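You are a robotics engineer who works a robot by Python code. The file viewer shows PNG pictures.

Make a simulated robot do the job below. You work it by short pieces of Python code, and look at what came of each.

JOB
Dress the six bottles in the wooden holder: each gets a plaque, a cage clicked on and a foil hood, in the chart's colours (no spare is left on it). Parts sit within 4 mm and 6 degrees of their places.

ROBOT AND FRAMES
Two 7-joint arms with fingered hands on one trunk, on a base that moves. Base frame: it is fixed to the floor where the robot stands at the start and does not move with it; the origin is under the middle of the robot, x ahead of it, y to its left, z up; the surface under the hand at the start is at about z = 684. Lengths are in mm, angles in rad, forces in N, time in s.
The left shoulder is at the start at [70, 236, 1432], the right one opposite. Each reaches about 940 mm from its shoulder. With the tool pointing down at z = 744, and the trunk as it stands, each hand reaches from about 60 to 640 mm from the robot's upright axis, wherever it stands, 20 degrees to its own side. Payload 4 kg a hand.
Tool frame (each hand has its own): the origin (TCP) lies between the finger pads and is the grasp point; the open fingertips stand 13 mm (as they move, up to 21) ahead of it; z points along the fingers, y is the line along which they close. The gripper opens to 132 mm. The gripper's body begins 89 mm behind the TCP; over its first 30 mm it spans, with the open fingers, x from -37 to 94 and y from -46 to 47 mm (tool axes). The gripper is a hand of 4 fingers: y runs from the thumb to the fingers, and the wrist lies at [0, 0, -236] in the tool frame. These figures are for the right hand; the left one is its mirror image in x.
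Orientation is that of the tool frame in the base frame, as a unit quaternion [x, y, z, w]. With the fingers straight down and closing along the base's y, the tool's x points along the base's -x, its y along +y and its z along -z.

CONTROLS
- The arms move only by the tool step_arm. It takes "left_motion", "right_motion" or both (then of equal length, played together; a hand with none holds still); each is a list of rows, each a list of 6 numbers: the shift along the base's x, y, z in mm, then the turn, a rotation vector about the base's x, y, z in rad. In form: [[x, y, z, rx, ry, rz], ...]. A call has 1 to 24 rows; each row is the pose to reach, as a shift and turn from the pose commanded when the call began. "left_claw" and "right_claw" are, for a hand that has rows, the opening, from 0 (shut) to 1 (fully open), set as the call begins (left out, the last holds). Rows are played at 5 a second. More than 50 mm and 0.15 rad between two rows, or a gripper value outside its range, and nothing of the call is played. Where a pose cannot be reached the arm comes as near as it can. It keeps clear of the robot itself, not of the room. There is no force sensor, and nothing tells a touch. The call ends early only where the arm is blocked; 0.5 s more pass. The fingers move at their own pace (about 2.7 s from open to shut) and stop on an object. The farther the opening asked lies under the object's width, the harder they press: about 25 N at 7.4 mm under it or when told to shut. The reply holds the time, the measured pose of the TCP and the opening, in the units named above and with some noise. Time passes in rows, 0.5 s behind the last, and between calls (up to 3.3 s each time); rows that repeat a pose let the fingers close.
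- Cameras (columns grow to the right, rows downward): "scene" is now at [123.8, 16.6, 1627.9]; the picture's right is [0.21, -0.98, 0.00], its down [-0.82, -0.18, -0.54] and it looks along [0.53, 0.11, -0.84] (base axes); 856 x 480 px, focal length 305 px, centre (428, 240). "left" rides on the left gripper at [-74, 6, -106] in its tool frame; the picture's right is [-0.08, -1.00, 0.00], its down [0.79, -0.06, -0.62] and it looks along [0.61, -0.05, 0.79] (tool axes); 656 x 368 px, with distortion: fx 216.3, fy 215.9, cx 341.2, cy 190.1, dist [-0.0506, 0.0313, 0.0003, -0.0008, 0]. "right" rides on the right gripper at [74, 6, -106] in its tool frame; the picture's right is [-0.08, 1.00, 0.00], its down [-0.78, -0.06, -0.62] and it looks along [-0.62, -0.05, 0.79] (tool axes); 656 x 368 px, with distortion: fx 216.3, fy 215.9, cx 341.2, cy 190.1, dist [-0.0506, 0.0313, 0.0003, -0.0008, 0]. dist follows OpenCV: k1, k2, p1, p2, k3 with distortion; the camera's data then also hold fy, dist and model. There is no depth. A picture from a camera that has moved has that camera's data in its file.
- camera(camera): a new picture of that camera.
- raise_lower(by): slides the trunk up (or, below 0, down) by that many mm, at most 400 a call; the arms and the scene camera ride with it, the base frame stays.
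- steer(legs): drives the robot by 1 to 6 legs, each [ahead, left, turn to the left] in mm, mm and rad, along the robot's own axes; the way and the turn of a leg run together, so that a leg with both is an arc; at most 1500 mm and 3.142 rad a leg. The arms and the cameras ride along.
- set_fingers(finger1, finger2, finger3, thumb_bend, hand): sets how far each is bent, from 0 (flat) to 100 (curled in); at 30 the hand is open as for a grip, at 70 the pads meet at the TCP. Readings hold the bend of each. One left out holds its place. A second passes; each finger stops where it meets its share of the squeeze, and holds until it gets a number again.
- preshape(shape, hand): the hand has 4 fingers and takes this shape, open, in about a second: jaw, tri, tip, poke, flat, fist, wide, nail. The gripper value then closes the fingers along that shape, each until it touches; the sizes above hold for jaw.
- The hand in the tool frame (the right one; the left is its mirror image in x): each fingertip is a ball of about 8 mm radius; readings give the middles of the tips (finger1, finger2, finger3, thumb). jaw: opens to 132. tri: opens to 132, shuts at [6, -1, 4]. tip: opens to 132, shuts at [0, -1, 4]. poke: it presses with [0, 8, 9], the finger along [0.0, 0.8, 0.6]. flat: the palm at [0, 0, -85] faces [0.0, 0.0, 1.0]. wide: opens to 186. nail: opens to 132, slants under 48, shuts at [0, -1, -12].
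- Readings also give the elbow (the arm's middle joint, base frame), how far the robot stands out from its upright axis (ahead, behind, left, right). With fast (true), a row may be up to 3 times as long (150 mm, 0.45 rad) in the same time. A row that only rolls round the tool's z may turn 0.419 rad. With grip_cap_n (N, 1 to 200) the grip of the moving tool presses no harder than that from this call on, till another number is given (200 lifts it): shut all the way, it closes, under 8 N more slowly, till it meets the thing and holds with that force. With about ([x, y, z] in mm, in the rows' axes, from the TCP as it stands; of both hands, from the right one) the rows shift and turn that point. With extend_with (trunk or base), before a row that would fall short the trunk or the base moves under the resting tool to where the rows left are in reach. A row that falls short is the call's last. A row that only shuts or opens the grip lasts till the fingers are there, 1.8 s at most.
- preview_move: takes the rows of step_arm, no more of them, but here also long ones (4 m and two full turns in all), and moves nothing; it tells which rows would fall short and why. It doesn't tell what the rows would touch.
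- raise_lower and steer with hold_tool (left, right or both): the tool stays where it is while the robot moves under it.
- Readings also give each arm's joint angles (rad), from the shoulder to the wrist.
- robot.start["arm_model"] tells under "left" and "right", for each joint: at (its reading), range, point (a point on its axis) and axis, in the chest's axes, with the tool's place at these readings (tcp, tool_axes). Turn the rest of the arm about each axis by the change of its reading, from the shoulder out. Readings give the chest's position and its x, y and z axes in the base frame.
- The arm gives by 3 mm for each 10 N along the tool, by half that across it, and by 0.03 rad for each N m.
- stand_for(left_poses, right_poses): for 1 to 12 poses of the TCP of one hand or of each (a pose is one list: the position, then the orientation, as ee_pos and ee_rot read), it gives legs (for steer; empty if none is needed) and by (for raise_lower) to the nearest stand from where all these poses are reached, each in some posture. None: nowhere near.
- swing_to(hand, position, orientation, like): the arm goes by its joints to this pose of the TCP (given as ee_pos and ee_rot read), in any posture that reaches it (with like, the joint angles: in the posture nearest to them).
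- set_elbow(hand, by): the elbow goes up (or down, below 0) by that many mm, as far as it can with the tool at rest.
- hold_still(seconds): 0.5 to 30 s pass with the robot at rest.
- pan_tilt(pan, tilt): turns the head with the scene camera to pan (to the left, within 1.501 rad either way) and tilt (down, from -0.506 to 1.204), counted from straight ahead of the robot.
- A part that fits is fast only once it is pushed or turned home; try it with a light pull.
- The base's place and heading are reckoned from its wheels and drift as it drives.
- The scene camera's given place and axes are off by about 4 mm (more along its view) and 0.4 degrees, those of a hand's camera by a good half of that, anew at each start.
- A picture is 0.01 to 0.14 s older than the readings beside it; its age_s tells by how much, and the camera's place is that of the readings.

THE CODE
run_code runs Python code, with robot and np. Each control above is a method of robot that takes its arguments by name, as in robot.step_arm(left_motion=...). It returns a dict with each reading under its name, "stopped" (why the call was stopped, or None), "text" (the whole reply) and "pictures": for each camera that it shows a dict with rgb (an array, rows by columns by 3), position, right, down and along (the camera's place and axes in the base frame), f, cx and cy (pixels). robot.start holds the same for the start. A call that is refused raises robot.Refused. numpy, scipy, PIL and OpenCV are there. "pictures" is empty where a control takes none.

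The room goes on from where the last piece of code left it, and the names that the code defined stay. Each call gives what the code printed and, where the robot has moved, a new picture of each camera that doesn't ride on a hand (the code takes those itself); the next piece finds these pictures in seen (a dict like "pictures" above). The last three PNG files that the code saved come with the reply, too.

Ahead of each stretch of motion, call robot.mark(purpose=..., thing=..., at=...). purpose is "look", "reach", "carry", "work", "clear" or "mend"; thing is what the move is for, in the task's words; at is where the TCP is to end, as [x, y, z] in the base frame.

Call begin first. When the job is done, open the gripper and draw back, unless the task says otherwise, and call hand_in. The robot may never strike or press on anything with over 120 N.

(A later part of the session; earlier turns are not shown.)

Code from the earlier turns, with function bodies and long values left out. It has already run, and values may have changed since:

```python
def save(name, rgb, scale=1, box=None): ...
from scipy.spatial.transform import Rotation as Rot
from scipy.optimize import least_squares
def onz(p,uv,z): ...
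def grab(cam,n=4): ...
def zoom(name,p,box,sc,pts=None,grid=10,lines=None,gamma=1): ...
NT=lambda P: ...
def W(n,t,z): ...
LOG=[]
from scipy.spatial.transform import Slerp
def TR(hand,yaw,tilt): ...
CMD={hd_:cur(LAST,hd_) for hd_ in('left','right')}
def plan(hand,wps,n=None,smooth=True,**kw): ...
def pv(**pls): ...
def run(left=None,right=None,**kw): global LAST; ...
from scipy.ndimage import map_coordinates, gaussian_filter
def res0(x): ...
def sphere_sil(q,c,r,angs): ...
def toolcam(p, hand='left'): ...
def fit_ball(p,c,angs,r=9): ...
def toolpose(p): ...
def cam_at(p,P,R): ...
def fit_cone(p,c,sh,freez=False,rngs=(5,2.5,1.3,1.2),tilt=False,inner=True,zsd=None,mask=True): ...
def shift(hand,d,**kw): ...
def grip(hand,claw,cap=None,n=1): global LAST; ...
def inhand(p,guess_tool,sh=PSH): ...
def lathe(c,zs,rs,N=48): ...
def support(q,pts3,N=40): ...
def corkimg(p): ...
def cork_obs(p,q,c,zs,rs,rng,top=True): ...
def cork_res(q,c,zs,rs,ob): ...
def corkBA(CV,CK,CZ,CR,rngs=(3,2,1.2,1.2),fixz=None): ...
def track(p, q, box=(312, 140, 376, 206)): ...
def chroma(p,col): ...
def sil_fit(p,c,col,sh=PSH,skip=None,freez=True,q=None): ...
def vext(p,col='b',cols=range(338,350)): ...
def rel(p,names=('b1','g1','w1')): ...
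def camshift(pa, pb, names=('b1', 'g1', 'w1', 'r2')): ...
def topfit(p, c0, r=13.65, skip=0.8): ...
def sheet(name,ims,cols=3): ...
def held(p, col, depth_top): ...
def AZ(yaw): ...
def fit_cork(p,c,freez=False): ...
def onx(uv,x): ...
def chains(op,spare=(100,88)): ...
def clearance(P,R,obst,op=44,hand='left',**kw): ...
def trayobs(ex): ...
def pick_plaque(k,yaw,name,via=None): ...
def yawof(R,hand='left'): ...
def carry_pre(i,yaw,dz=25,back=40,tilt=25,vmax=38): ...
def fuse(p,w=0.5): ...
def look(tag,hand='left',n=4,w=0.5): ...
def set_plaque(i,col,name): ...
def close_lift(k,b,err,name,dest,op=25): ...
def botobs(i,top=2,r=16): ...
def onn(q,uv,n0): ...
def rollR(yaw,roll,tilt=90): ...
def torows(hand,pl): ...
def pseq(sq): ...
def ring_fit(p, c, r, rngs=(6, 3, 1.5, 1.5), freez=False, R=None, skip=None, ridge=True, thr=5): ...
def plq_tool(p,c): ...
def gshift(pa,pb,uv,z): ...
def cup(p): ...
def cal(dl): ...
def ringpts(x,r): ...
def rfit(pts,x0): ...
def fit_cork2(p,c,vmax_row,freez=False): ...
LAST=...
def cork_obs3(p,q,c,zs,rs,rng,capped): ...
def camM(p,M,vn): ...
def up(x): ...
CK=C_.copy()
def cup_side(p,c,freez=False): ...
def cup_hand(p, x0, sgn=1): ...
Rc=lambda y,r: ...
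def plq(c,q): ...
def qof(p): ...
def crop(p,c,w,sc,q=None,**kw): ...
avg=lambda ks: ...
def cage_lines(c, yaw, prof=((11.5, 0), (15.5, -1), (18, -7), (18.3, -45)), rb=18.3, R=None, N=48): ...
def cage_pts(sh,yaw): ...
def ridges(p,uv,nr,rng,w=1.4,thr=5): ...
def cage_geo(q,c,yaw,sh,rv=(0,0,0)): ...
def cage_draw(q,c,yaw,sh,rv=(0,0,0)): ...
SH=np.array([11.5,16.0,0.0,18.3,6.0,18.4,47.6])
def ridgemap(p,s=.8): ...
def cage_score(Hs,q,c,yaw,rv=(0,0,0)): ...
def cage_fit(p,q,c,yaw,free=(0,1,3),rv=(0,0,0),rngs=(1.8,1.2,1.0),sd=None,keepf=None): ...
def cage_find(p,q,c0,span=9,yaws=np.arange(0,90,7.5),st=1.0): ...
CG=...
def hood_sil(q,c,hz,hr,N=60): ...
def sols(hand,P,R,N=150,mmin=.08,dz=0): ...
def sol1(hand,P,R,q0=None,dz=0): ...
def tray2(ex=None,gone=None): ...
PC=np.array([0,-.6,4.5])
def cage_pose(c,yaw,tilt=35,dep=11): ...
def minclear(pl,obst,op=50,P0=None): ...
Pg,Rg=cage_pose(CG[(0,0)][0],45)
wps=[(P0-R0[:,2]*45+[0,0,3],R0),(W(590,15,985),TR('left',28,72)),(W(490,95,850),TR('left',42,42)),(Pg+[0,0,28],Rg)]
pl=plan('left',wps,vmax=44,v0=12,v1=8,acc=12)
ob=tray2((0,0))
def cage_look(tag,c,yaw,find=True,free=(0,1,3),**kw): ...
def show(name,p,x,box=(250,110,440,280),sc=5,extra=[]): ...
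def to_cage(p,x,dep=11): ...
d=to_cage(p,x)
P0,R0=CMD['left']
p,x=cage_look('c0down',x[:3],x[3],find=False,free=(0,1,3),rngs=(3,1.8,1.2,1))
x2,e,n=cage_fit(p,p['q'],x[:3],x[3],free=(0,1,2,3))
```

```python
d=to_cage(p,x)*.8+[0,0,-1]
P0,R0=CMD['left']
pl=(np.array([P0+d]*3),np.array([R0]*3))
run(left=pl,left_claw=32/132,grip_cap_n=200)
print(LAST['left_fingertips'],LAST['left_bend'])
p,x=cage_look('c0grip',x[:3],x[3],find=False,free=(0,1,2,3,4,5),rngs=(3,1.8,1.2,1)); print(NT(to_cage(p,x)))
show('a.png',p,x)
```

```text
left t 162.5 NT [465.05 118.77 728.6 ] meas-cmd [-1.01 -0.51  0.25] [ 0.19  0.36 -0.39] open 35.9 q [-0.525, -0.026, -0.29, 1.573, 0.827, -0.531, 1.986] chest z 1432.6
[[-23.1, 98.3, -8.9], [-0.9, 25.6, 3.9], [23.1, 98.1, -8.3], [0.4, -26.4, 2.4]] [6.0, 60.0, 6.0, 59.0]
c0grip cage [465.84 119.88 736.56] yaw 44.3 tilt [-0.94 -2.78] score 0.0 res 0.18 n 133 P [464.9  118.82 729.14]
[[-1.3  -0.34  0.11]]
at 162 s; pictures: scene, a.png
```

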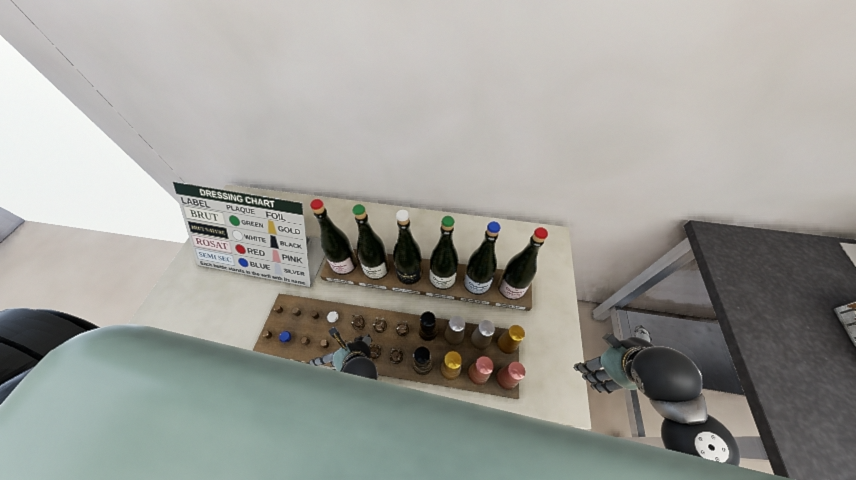

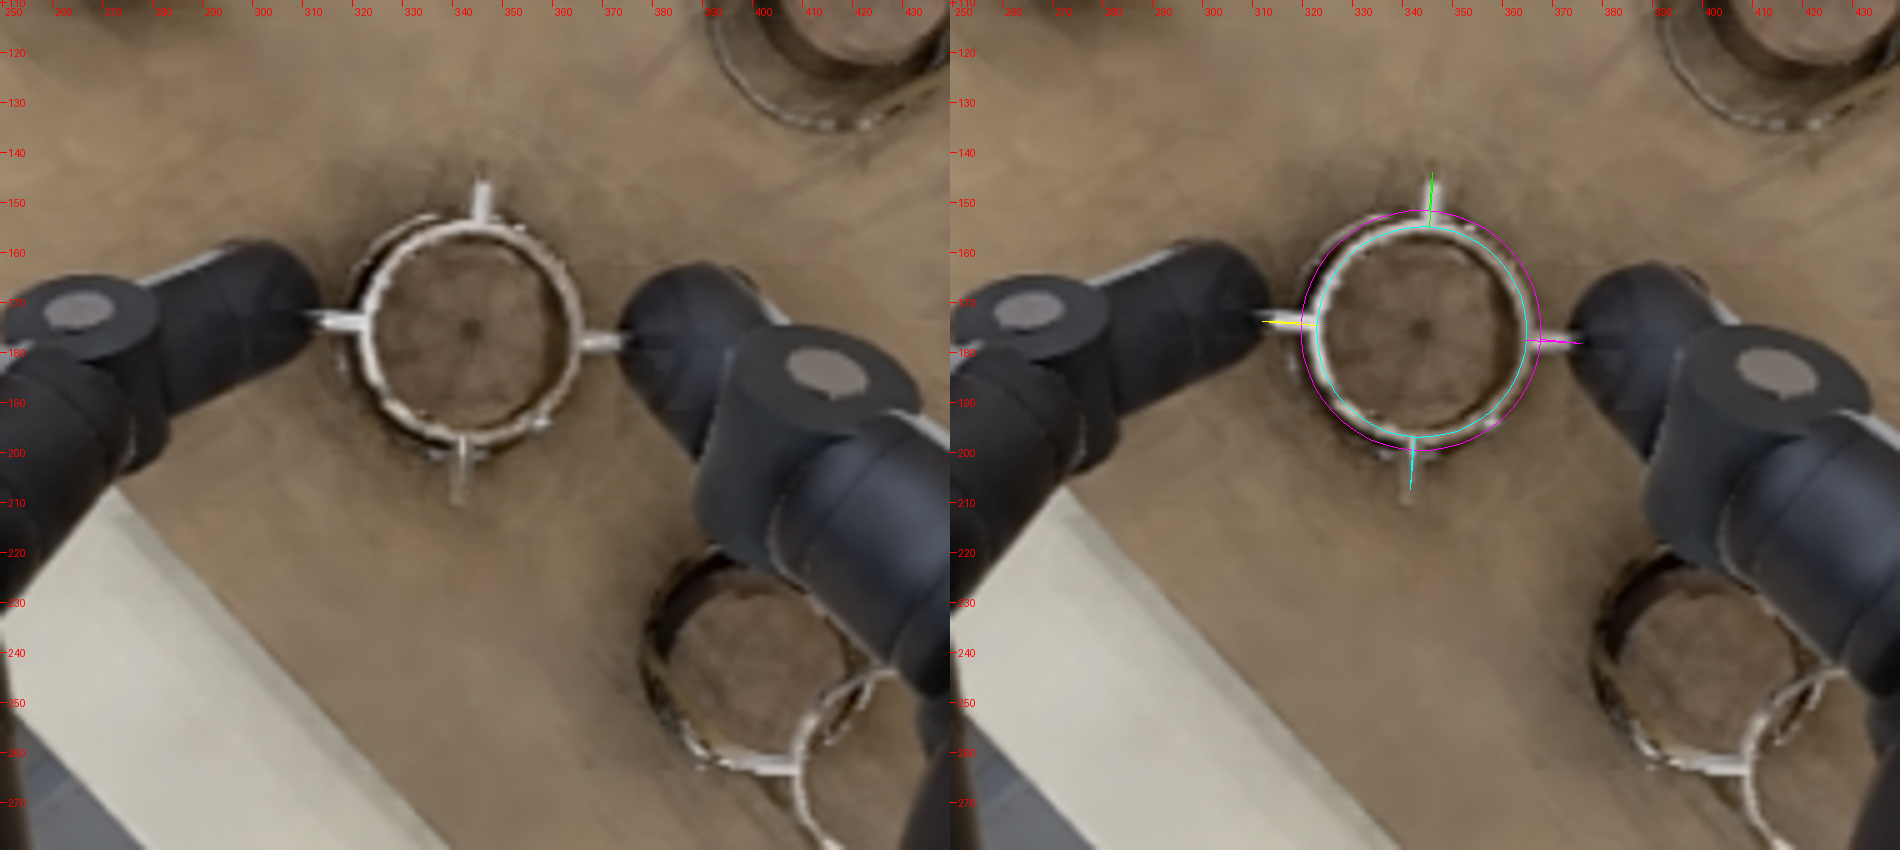

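```python
Pt,Rt=cage_pose(CK[0]+[0,0,2.5],25)
robot.mark(purpose='carry',thing='cage',at=[float(v) for v in Pt])
xt=np.r_[p['R'].T@(x[:3]-p['P'])]
run(left=shift('left',[0,0,40],vmax=20,v0=8,v1=12,acc=8))
print(LAST['left_fingertips'],LAST['left_bend'])
p=look('c0lift',n=6); x,e,n=cage_fit(p,p['q'],p['P']+p['R']@xt,x[3],free=(0,1,2,3,4,5),rngs=(3,1.8,1.2,1)); print(p['R'].T@(x[:3]-p['P']),xt,x[3:],e,n)
show('a.png',p,x)
```

```text
left t 163.8 NT [466.03 119.76 768.9 ] meas-cmd [-0.31  0.69  0.55] [ 0.19  0.36 -0.39] open 34.9 q [-0.572, -0.019, -0.314, 1.731, 0.906, -0.599, 1.88] chest z 1432.5
[[-23.0, 78.9, 2.4], [-0.9, 25.6, 3.9], [22.7, 82.1, 1.6], [0.4, -26.4, 2.4]] [26.0, 60.0, 22.0, 60.0]
[-5.56  0.24 -5.23] [-5.4   0.13 -5.28] [44.82  0.23 -0.52] 0.26613648323817285 125
at 164 s; pictures: scene, a.png
```

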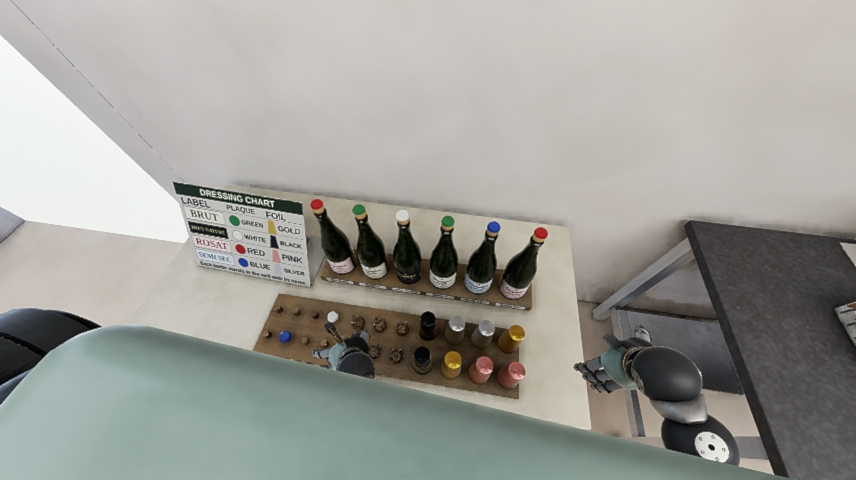

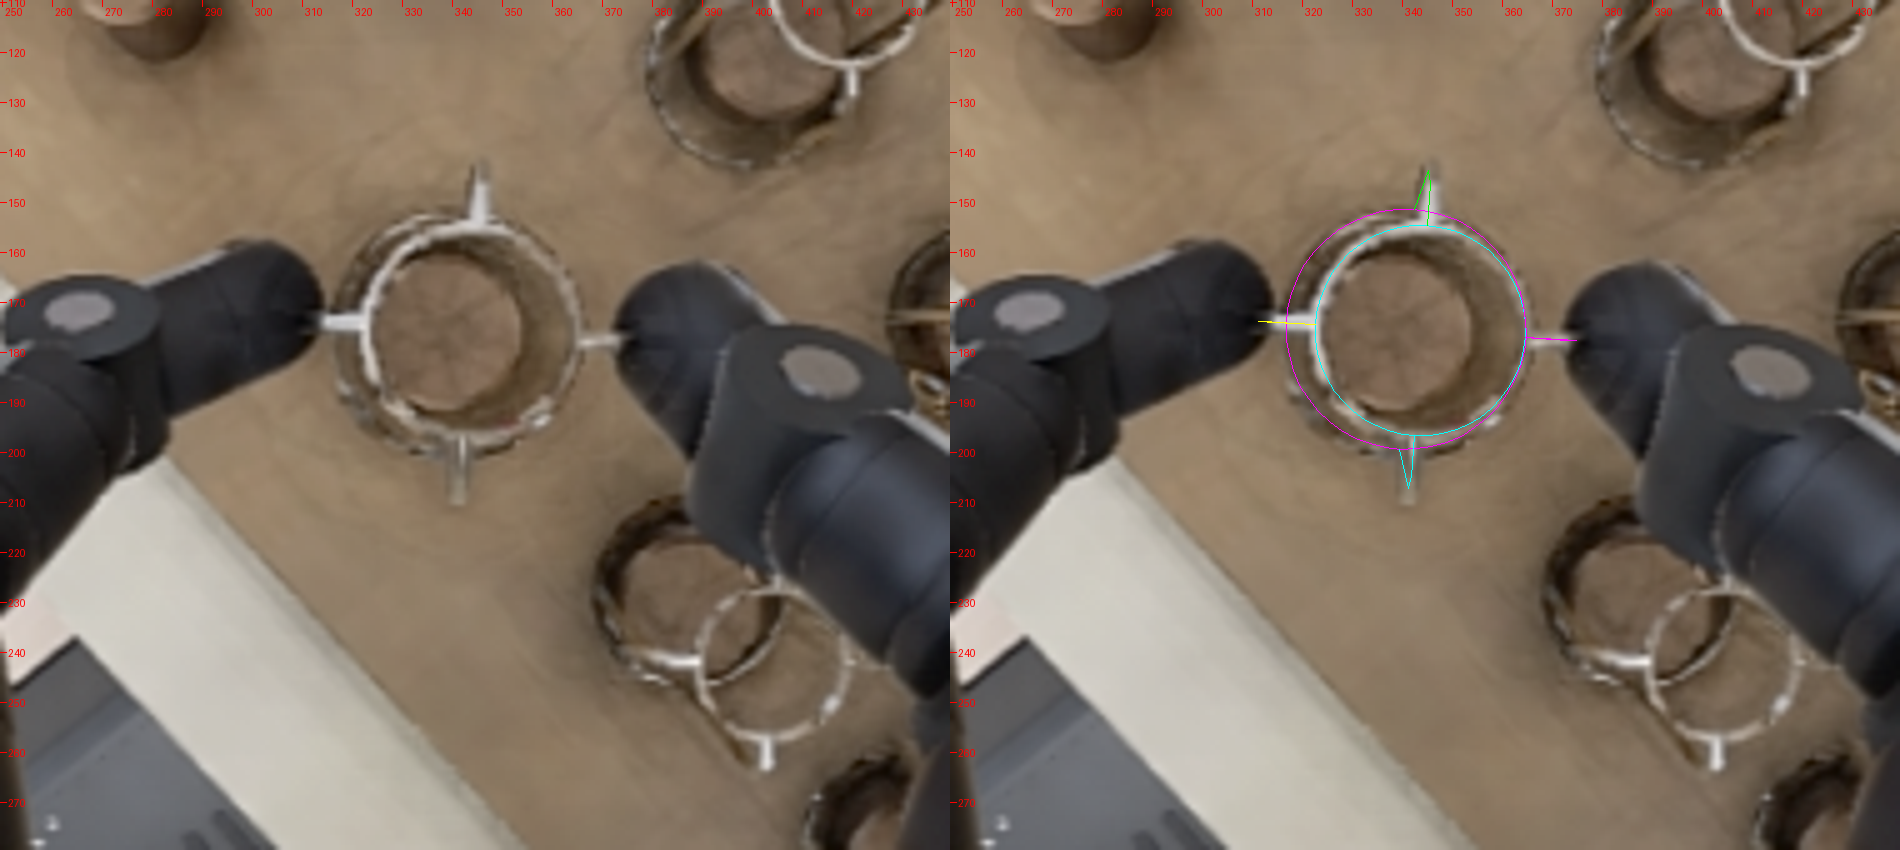

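```python
XT=p['R'].T@(x[:3]-p['P'])
def carry_cage(i,yaw,xt,tilt=35,gap=12,lift=0,vmax=42):
    P0,R0=CMD['left']; y0=yawof(R0); R=TR('left',yaw,tilt)
    Ph=CK[i]+[0,0,2+gap+SH[6]]-R@xt; a=NT(P0)[0]; e=NT(Ph)[0]; f=lambda u,v,k:u+(v-u)*k
    wps=[(P0+[0,0,lift],R0)] if lift else []
    wps+=[(W(f(a[0],e[0],.15),f(a[1],e[1],.12),885),TR('left',f(y0,yaw,.25),tilt)),(W(f(a[0],e[0],.55),f(a[1],e[1],.6),e[2]-22),TR('left',f(y0,yaw,.7),tilt)),
          (W(e[0]-32,f(a[1],e[1],.92),e[2]+6),TR('left',f(y0,yaw,.97),tilt)),(Ph,R)]
    return plan('left',wps,vmax=vmax,wmax=.12,v0=10,v1=6,acc=9)
pl=carry_cage(0,35,XT); print(NT(pl[0]).round())
if pv(left=pl):
    run(left=pl)
    p=look('c0over',n=6); x,e,n=cage_fit(p,p['q'],p['P']+p['R']@XT,35,free=(0,1,2,3,4,5),rngs=(3,1.8,1.2,1)); print(p['R'].T@(x[:3]-p['P']),XT,x[3:],e,n,NT(x[:3]))
    show('a.png',p,x,extra=plq(CK[0],p['q']))
```

```text
[[ 469.  119.  778.]
 [ 474.  121.  795.]
 [ 482.  123.  821.]
 [ 494.  127.  855.]
 [ 509.  132.  894.]
 [ 526.  139.  932.]
 [ 543.  147.  969.]
 [ 562.  156. 1005.]
 [ 586.  167. 1038.]
 [ 616.  180. 1063.]
 [ 652.  194. 1079.]
 [ 683.  205. 1087.]
 [ 707.  213. 1087.]
 [ 723.  216. 1084.]
 [ 730.  218. 1082.]]
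preview 15 rows: left hand would fall short: row 7, 8, 9, 10, 11, 12, 13, 14, 15 (row 7: the arm would meet the robot's body; short by 18.0 mm and 0.0 rad; another posture of the arm reaches the last pose; with extend_with the robot looks for a place from which the rows are in reach)
left fingertips at the last pose, as now bent (base frame): [[606.0, 459.0, 1093.0], [635.0, 411.0, 1078.0], [578.0, 433.0, 1067.0], [673.0, 377.0, 1079.0]]
at 164 s; pictures: scene
```

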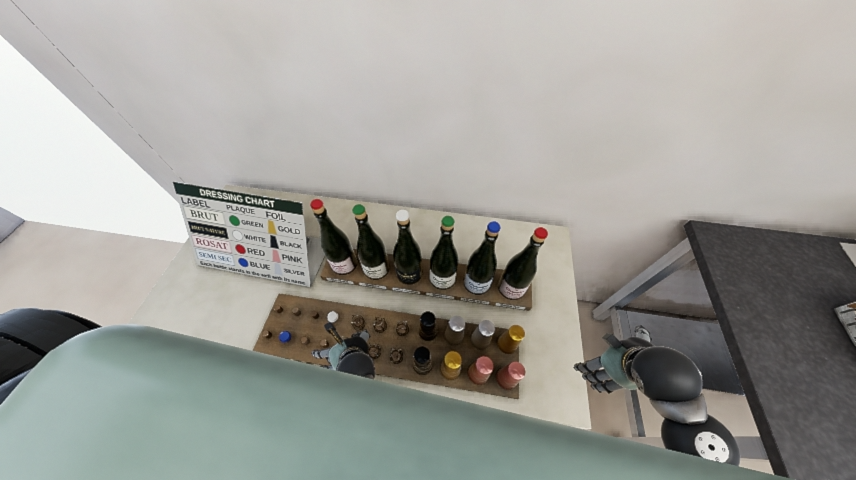

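```python
print(LAST['trunk travel left (down, up)'],LAST['left_elbow'],NT(LAST['left_elbow']),NT(LAST['chest position']))
def pvq(pl,hand='left'):
    n=len(pl[0]); idx=np.arange(n) if n<=24 else np.round(np.linspace(0,n-1,24)).astype(int)
    t=robot.preview_move(**{hand+'_motion':torows(hand,(pl[0][idx],pl[1][idx]))})['text']
    return 'ok' if 'fall short' not in t else t[t.find('row'):][:150].split('\n')[0]
def carry_cage(i,yaw,xt,tilt=35,gap=12,lift=0,vmax=42,n1=.3,z1=870,k1=.35):
    P0,R0=CMD['left']; y0=yawof(R0); R=TR('left',yaw,tilt)
    Ph=CK[i]+[0,0,2+gap+SH[6]]-R@xt; a=NT(P0)[0]; e=NT(Ph)[0]; f=lambda u,v,k:u+(v-u)*k
    wps=[(P0+[0,0,lift],R0)] if lift else []
    wps+=[(W(f(a[0],650,n1),f(a[1],e[1],.15),z1),TR('left',f(y0,yaw,k1),tilt)),(W(f(a[0],650,.8),f(a[1],e[1],.65),e[2]-45),TR('left',f(y0,yaw,.8),tilt)),
          (W(e[0]-36,f(a[1],e[1],.93),e[2]+4),TR('left',f(y0,yaw,.98),tilt)),(Ph,R)]
    return plan('left',wps,vmax=vmax,wmax=.12,v0=10,v1=6,acc=9)
for yaw in(35,10,-15,-30,-45,-60):
    for n1 in(.3,.6):
        pl=carry_cage(0,yaw,XT,n1=n1); print(yaw,n1,len(pl[0]),pvq(pl))
```

```text
[-911.0, 29.0] [55.3, 100.2, 1122.4] [[  78.48   83.3  1122.4 ]] [[ 161.45 -142.84 1432.5 ]]
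35 0.3 15 ok
35 0.6 16 ok
10 0.3 15 ok
10 0.6 16 ok
-15 0.3 15 row 10, 11, 12, 13, 14, 15 (row 10: joint 5, 7 at its end (1 is at the shoulder); short by 34.0 mm and 0.07 rad; another posture of the arm reaches th
-15 0.6 16 row 10, 11, 12, 13, 14, 15, 16 (row 10: joint 5, 7 at its end (1 is at the shoulder); short by 8.0 mm and 0.017 rad; another posture of the arm reache
-30 0.3 16 ok
-30 0.6 16 ok
-45 0.3 18 ok
-45 0.6 18 ok
-60 0.3 20 ok
-60 0.6 20 ok
at 164 s; pictures: scene
```

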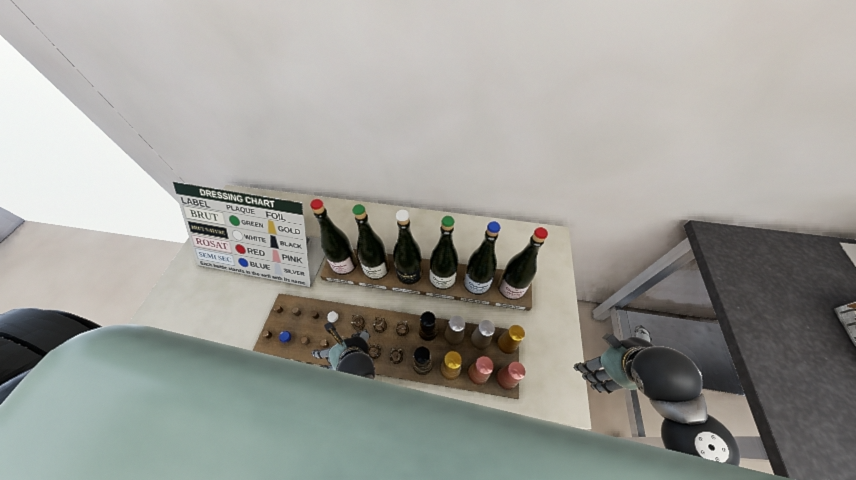

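```python
def cat(*pls): return np.concatenate([a[0] for a in pls]),np.concatenate([a[1] for a in pls])
def withdown(pl,dz=64): return cat(pl,(pl[0][-1]-np.array([[0,0,dz/2],[0,0,dz]]),pl[1][-2:]*0+pl[1][-1]))
pl=carry_cage(0,35,XT,n1=.42); r_=pvq(withdown(pl)); print(r_)
if r_=='ok':
    run(left=pl)
    p=look('c0over',n=6); x,e,n=cage_fit(p,p['q'],p['P']+p['R']@XT,35,free=(0,1,2,3,4,5),rngs=(3,1.8,1.2,1)); print(p['R'].T@(x[:3]-p['P']),XT,x[3:],e,n,NT(x[:3]))
    show('a.png',p,x,extra=plq(CK[0],p['q']))
```

```text
ok
left t 169.7 NT [ 728.98  217.42 1080.6 ] meas-cmd [-0.84 -0.84 -1.27] [ 0.21  0.02 -0.15] open 34.4 q [0.311, 0.759, -0.621, 2.03, 1.194, -1.784, 1.719] chest z 1431.5
[-6.94 -0.72 -5.89] [-5.56  0.24 -5.23] [34.14 -0.99  0.17] 0.32580064775924167 123 [[ 731.67  218.96 1090.67]]
at 170 s; pictures: scene, a.png
```

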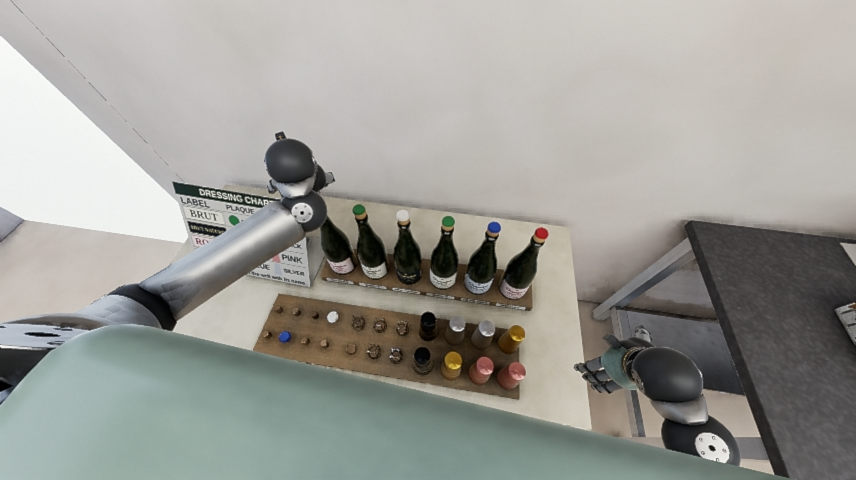

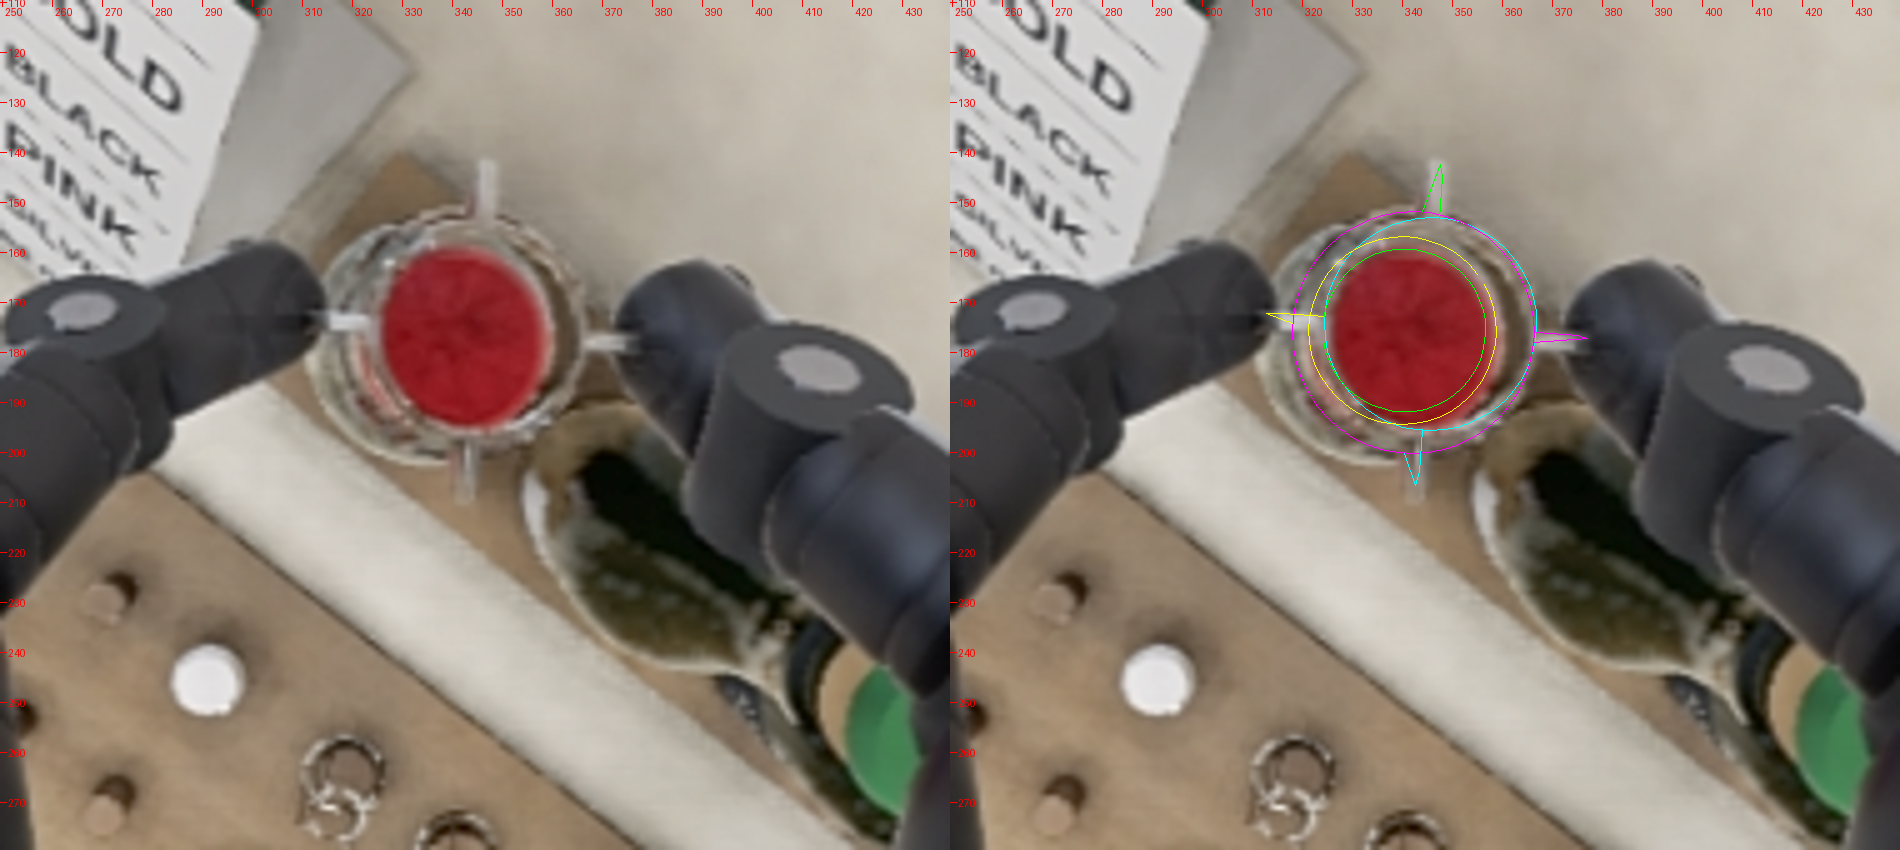

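```python
pc=onz(p['q'],(341.3,177.4),1022)[0]
def cage_axis(x,dep): return x[:3]+Rot.from_rotvec(np.radians([x[4],x[5],0])).apply([0,0,-dep])
top=p['P']+p['R']@XT
print('plaque',NT(pc),'cage top (lift fit)',NT(top),'bottom',NT(cage_axis(x,47.6)))
mid=(top+cage_axis(x,47.6))/2
d=np.r_[(pc-mid)[:2],CK[0][2]+2.5+4-top[2]]; print(NT(d))
P0,R0=CMD['left']
pl=plan('left',[(P0+np.r_[d[:2],-8],R0),(P0+d,R0)],vmax=13,v0=8,v1=5,acc=5); print(len(pl[0]))
run(left=pl)
p=look('c0in',n=6); x,e,n=cage_fit(p,p['q'],p['P']+p['R']@XT,35,free=(0,1,2,3),rngs=(2,1.2,1)); print(p['R'].T@(x[:3]-p['P']),XT,x[3:],e,n,NT(x[:3]))
show('a.png',p,x,extra=plq(CK[0],p['q']))
```

```text
plaque [[ 730.63  217.4  1022.  ]] cage top (lift fit) [[ 730.49  219.33 1089.34]] bottom [[ 731.33  218.2  1043.08]]
[[ -0.29  -1.36 -55.11]]
6
left t 171.4 NT [ 728.55  218.57 1027.4 ] meas-cmd [-1.6   1.55  0.64] [ 0.21  0.02 -0.15] open 34.4 q [0.164, 0.571, -0.469, 1.943, 1.166, -1.588, 1.602] chest z 1431.9
[-5.95 -0.57 -5.89] [-5.56  0.24 -5.23] [33.57  0.    0.  ] 0.3212534169757592 113 [[ 730.11  217.5  1035.66]]
at 171 s; pictures: scene, a.png
```

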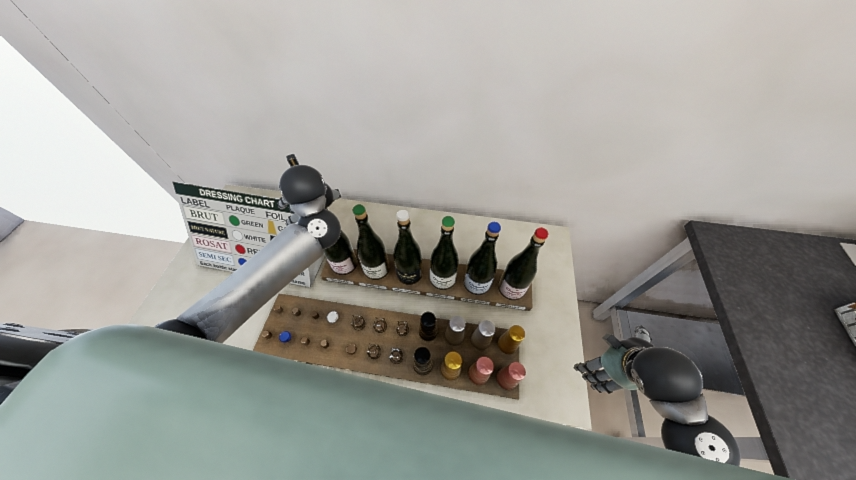

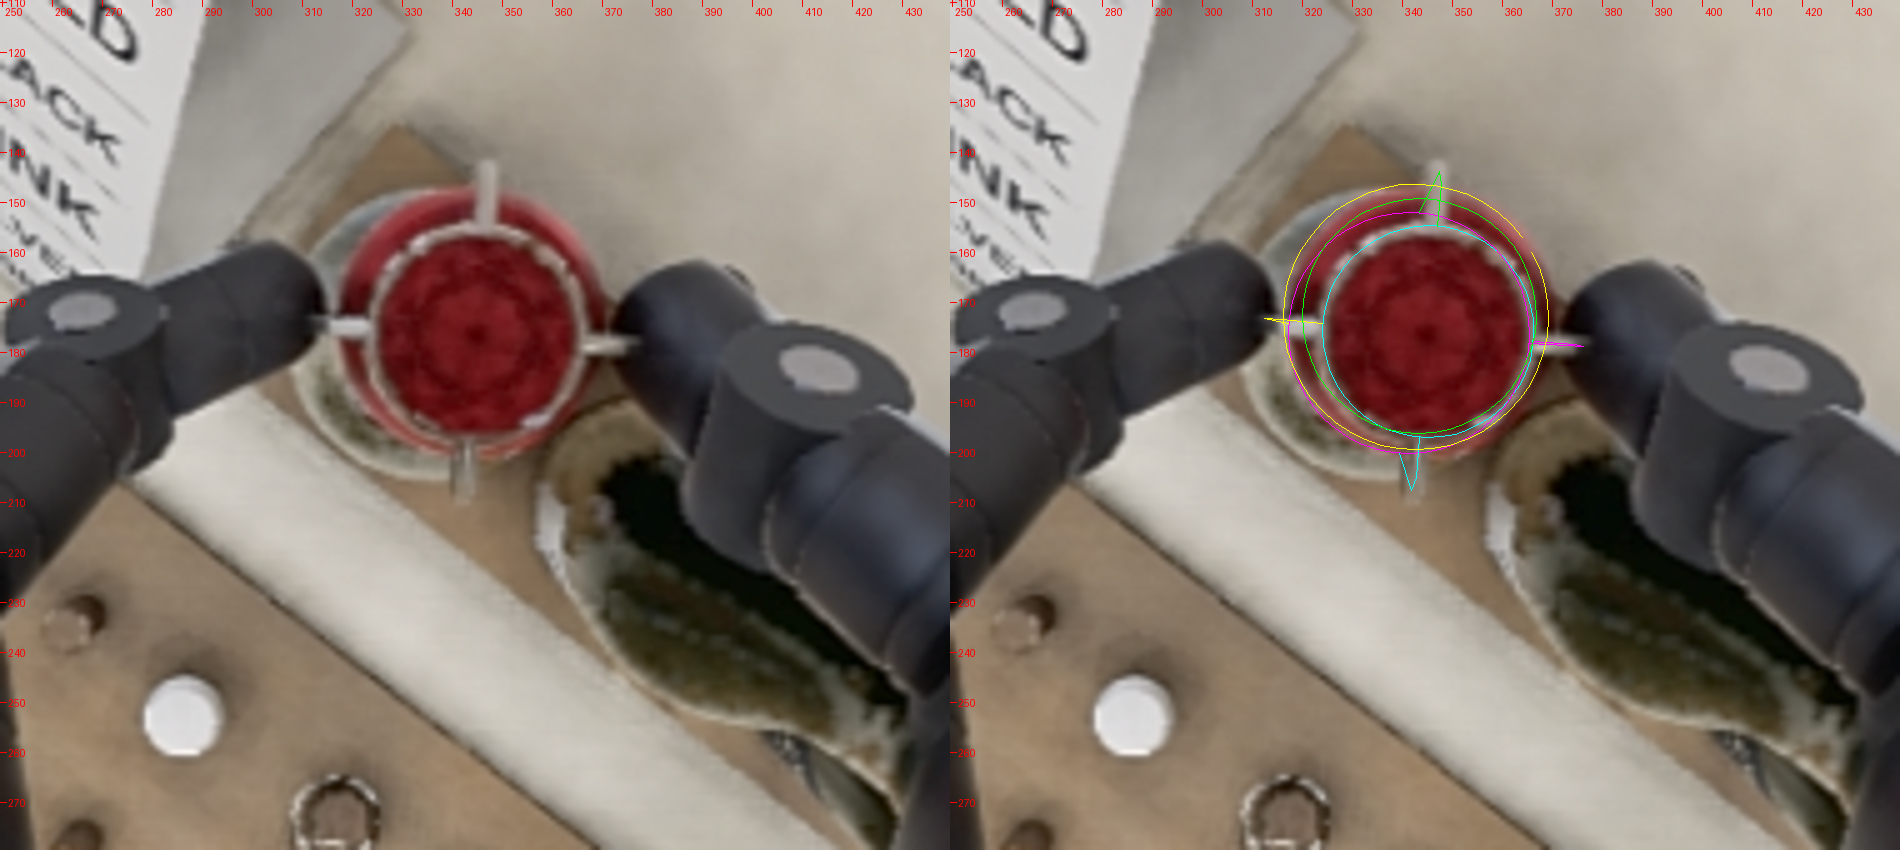

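```python
robot.mark(purpose='work',thing='cage',at=[float(v) for v in CMD['left'][0]-[0,0,10]])
P0,R0=CMD['left']; d=AZ(35)*.8+[0,0,-10]
run(left=(np.array([P0+d*[1,1,.4],P0+d*[1,1,.75],P0+d]),np.array([R0]*3)))
print(LAST['left_fingertips'])
p=look('c0press',n=6,w=0); x,e,n=cage_fit(p,p['q'],p['P']+p['R']@XT,35,free=(0,1,2,3),rngs=(2,1.2,1)); print(p['R'].T@(x[:3]-p['P']),XT,x[3:],e,n,NT(x[:3]),NT(p['P']),NT(CMD['left'][0]))
show('a.png',p,x,extra=plq(CK[0],p['q']))
r=grab('right',4); save('b.png',r['rgb'],2)
```

```text
left t 172.4 NT [ 729.62  217.88 1018.8 ] meas-cmd [-0.92  0.54  2.04] [ 0.26 -0.08 -0.16] open 34.3 q [0.145, 0.529, -0.435, 1.923, 1.162, -1.548, 1.567] chest z 1432.9
[[-22.5, 78.3, 4.0], [-0.9, 25.6, 3.9], [23.2, 76.8, 3.8], [0.4, -26.4, 2.4]]
[-6.25 -0.45 -5.22] [-5.56  0.24 -5.23] [36.94  0.    0.  ] 0.26835787746555 111 [[ 731.26  218.21 1026.29]] [[ 729.27  217.39 1018.43]] [[ 730.38  217.13 1016.76]]
at 172 s; pictures: scene, a.png, b.png
```

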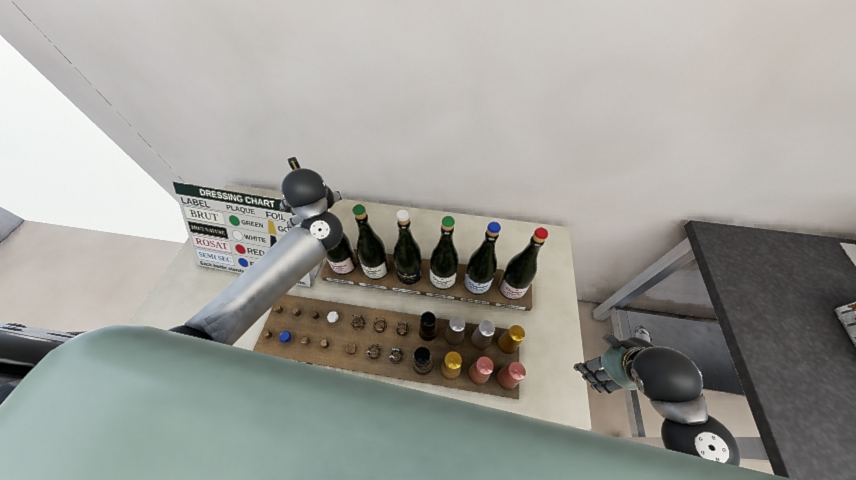

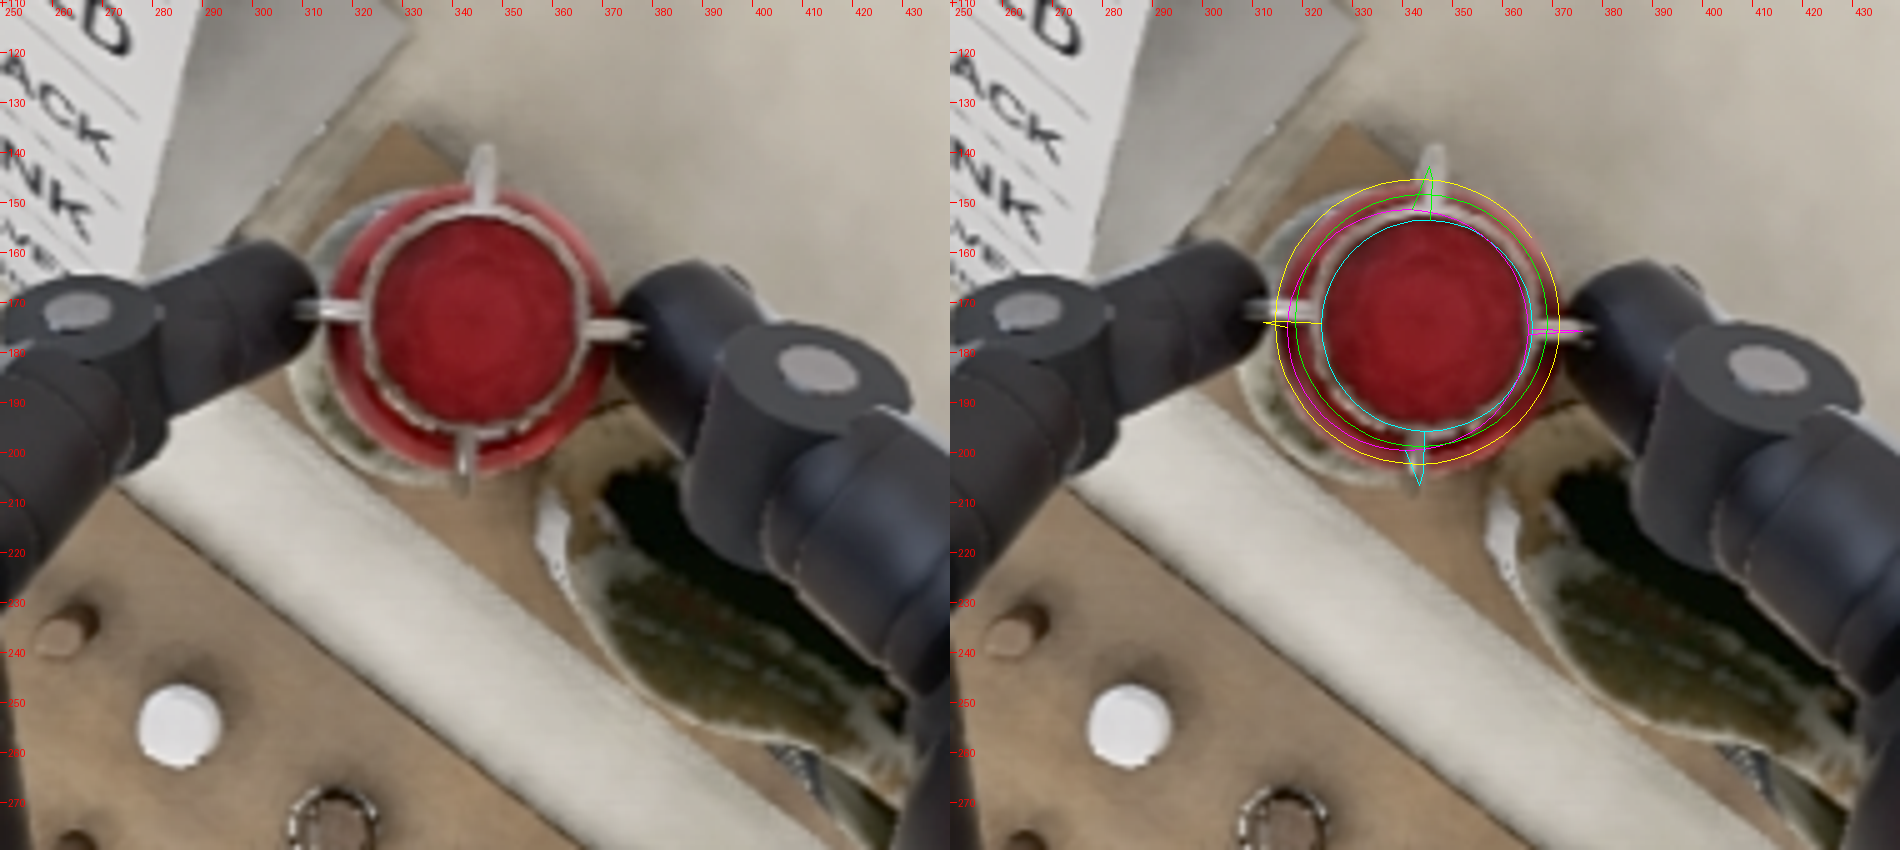

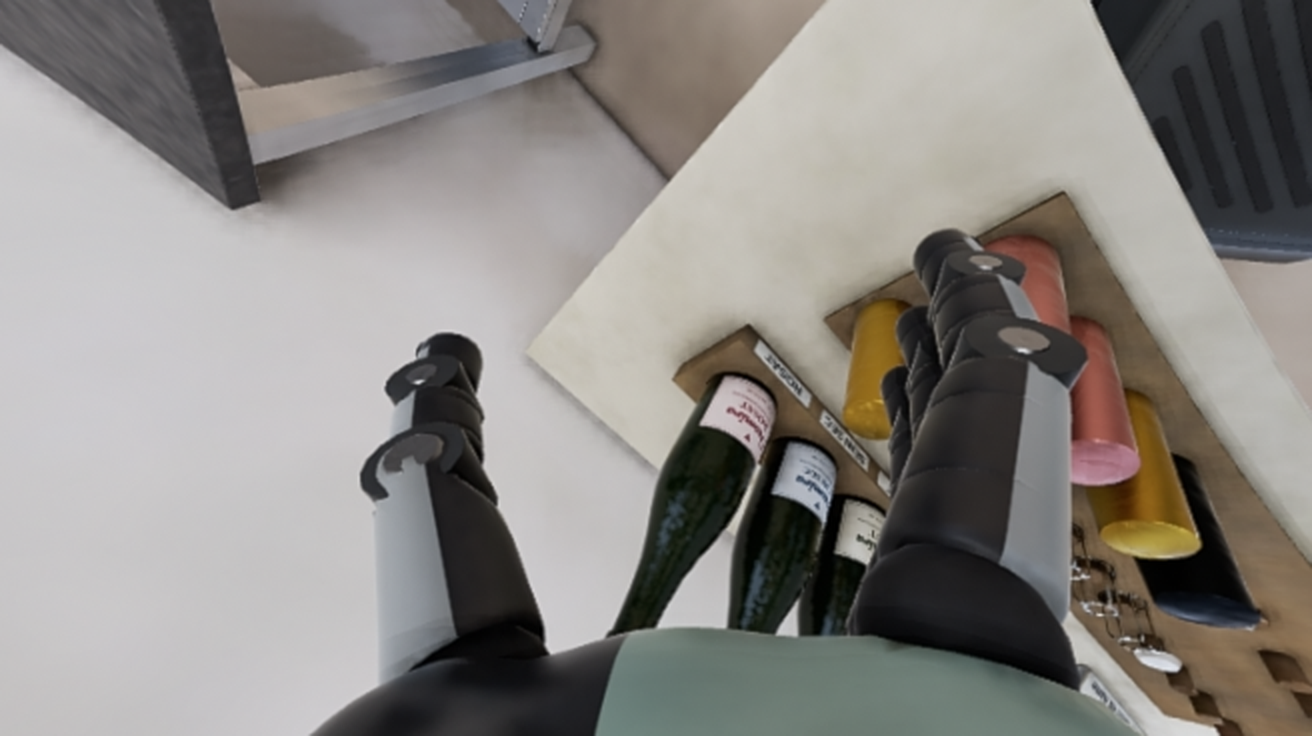

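```python
def ring_px(p,c0,r0,N=48):
    # bright top ring as a circle in the picture
    v=np.array([c0[0],c0[1],r0],float); a=np.linspace(0,2*np.pi,N,endpoint=False); nr=np.c_[np.cos(a),np.sin(a)]
    g=np.asarray(p['rgb']).astype(float).min(2) 
    for rng in(3,2,1.5):
        ss=np.arange(-rng,rng+.01,.1); P=v[:2]+nr[:,None]*(v[2]+ss)[None,:,None]
        pr=lambda o:map_coordinates(g,[(P+nr[:,None]*o)[:,:,1],(P+nr[:,None]*o)[:,:,0]],order=3)
        r=2*pr(0)-pr(1.6)-pr(-1.6); i=r.argmax(1); e=P[np.arange(N),i]; ok=r.max(1)>15
        s_=least_squares(lambda v:(np.linalg.norm(e-v[:2],axis=1)-v[2])[ok]/.25,v,loss='cauchy'); v=s_.x
    return v,np.median(np.abs(s_.fun))*.25,ok.sum()
T_={p['tag']:p for p in LOG}
for t in('c0grip','c0lift','c0over','c0in','c0press'):
    v,e,n=ring_px(T_[t],(344,175),21.5); print(t,v,e,n,'dist',11.5*216.1/v[2],'z',T_[t]['q']['position'][2]-11.5*216.1/v[2])
```

```text
c0grip [343.74 175.96  21.16] 0.18947212854562956 48 dist 117.46452411663536 z 737.3058631871993
c0lift [343.7  175.87  21.09] 0.1479337777416383 48 dist 117.84030458388752 z 776.9546445070429
c0over [345.25 174.97  20.85] 0.37910941330186176 46 dist 119.16738808991245 z 1088.325492038195
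c0in [344.31 176.58  21.71] 0.3118227946641099 48 dist 114.48024417483468 z 1038.5604256521467
c0press [344.15 173.93  22.39] 0.30599698923506047 48 dist 111.00367934839662 z 1033.0373274364308
at 172 s; pictures: none, as the robot has not moved
```

```python
run(left=shift('left',[0,0,10],n=2))
p=look('c0pull',n=6,w=0); v,e,n=ring_px(p,(344,175),21.5); print(v,e,'z',p['q']['position'][2]-11.5*216.1/v[2],NT(p['P']),NT(CMD['left'][0]),LAST['left_opening'])
T_={p_['tag']:p_ for p_ in LOG}
sheet('a.png',[zoom(None,T_[t],(295,125,395,225),6,gamma=.75) for t in('c0in','c0press','c0pull')],3)
```

```text
left t 174.0 NT [ 730.14  215.89 1026.  ] meas-cmd [ 0.08 -1.26 -0.76] [ 0.16  0.12 -0.13] open 34.4 q [0.164, 0.564, -0.466, 1.937, 1.166, -1.583, 1.597] chest z 1432.8
[343.51 173.85  21.59] 0.3302292130962954 z 1036.2980891639882 [[ 728.9   215.96 1025.78]] [[ 730.38  217.13 1026.76]] 34.4
at 174 s; pictures: scene, a.png
```

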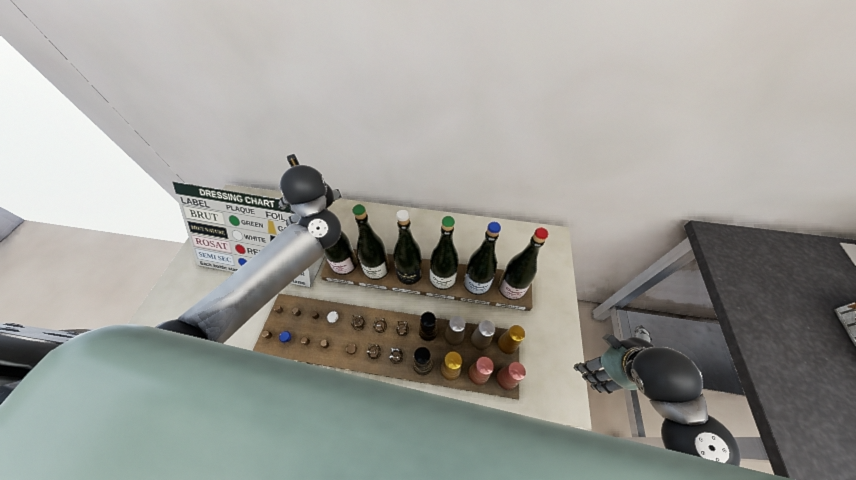

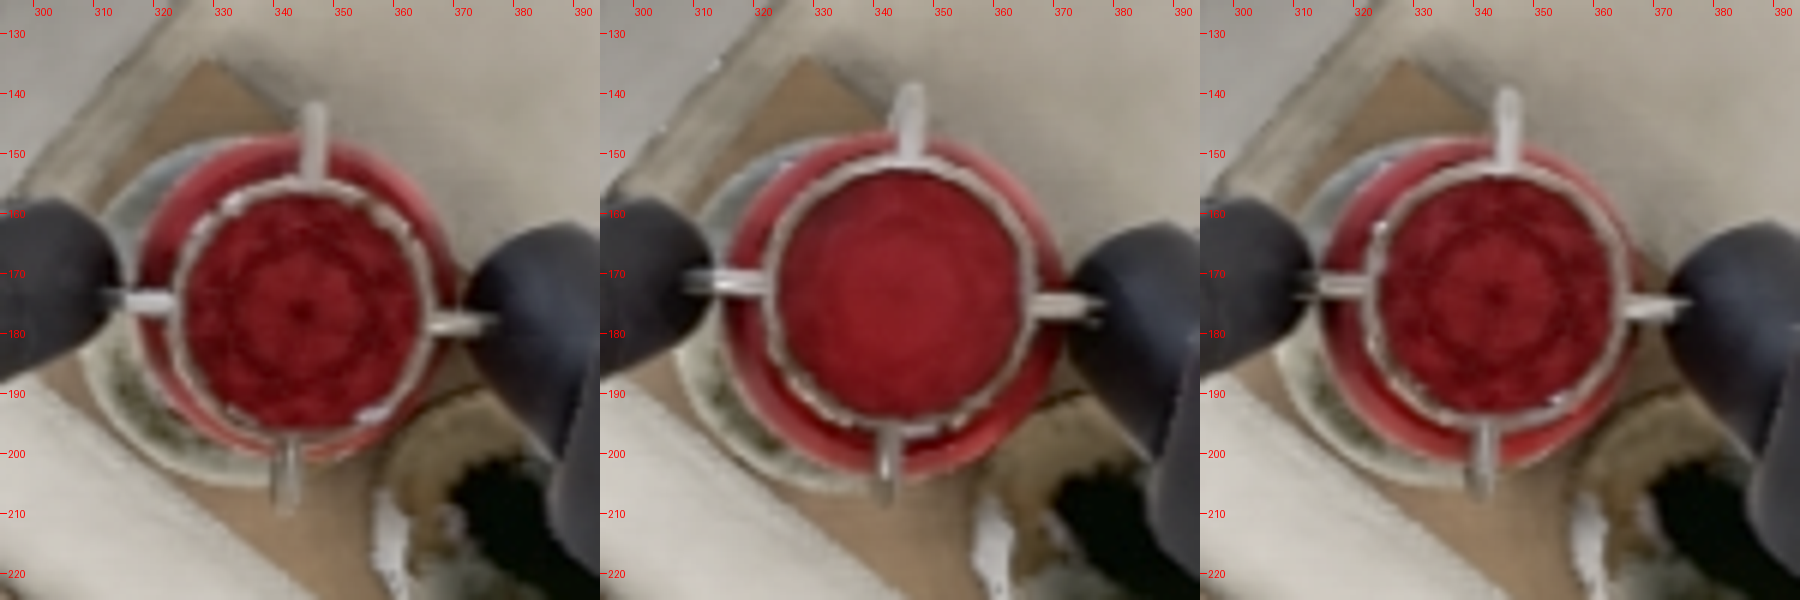

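```python
run(left=shift('left',[0,0,7],n=2))
p=look('c0pull2',n=6,w=0); v,e,n=ring_px(p,(344,175),21.5); print(v,e,'z',p['q']['position'][2]-11.5*216.1/v[2],NT(p['P']),NT(CMD['left'][0]),LAST['left_opening'])
T_={p_['tag']:p_ for p_ in LOG}
sheet('a.png',[zoom(None,T_[t],(295,125,395,225),6,gamma=.75) for t in('c0press','c0pull','c0pull2')],3)
```

```text
left t 175.4 NT [ 729.53  216.35 1033.1 ] meas-cmd [-0.62 -0.96 -0.66] [ 0.23  0.15 -0.  ] open 34.4 q [0.183, 0.606, -0.499, 1.957, 1.166, -1.618, 1.635] chest z 1432.8
[343.38 173.4   20.7 ] 0.4752746525280358 z 1039.6934038963489 [[ 729.3   216.66 1034.13]] [[ 730.38  217.13 1033.76]] 34.4
at 175 s; pictures: scene, a.png
```

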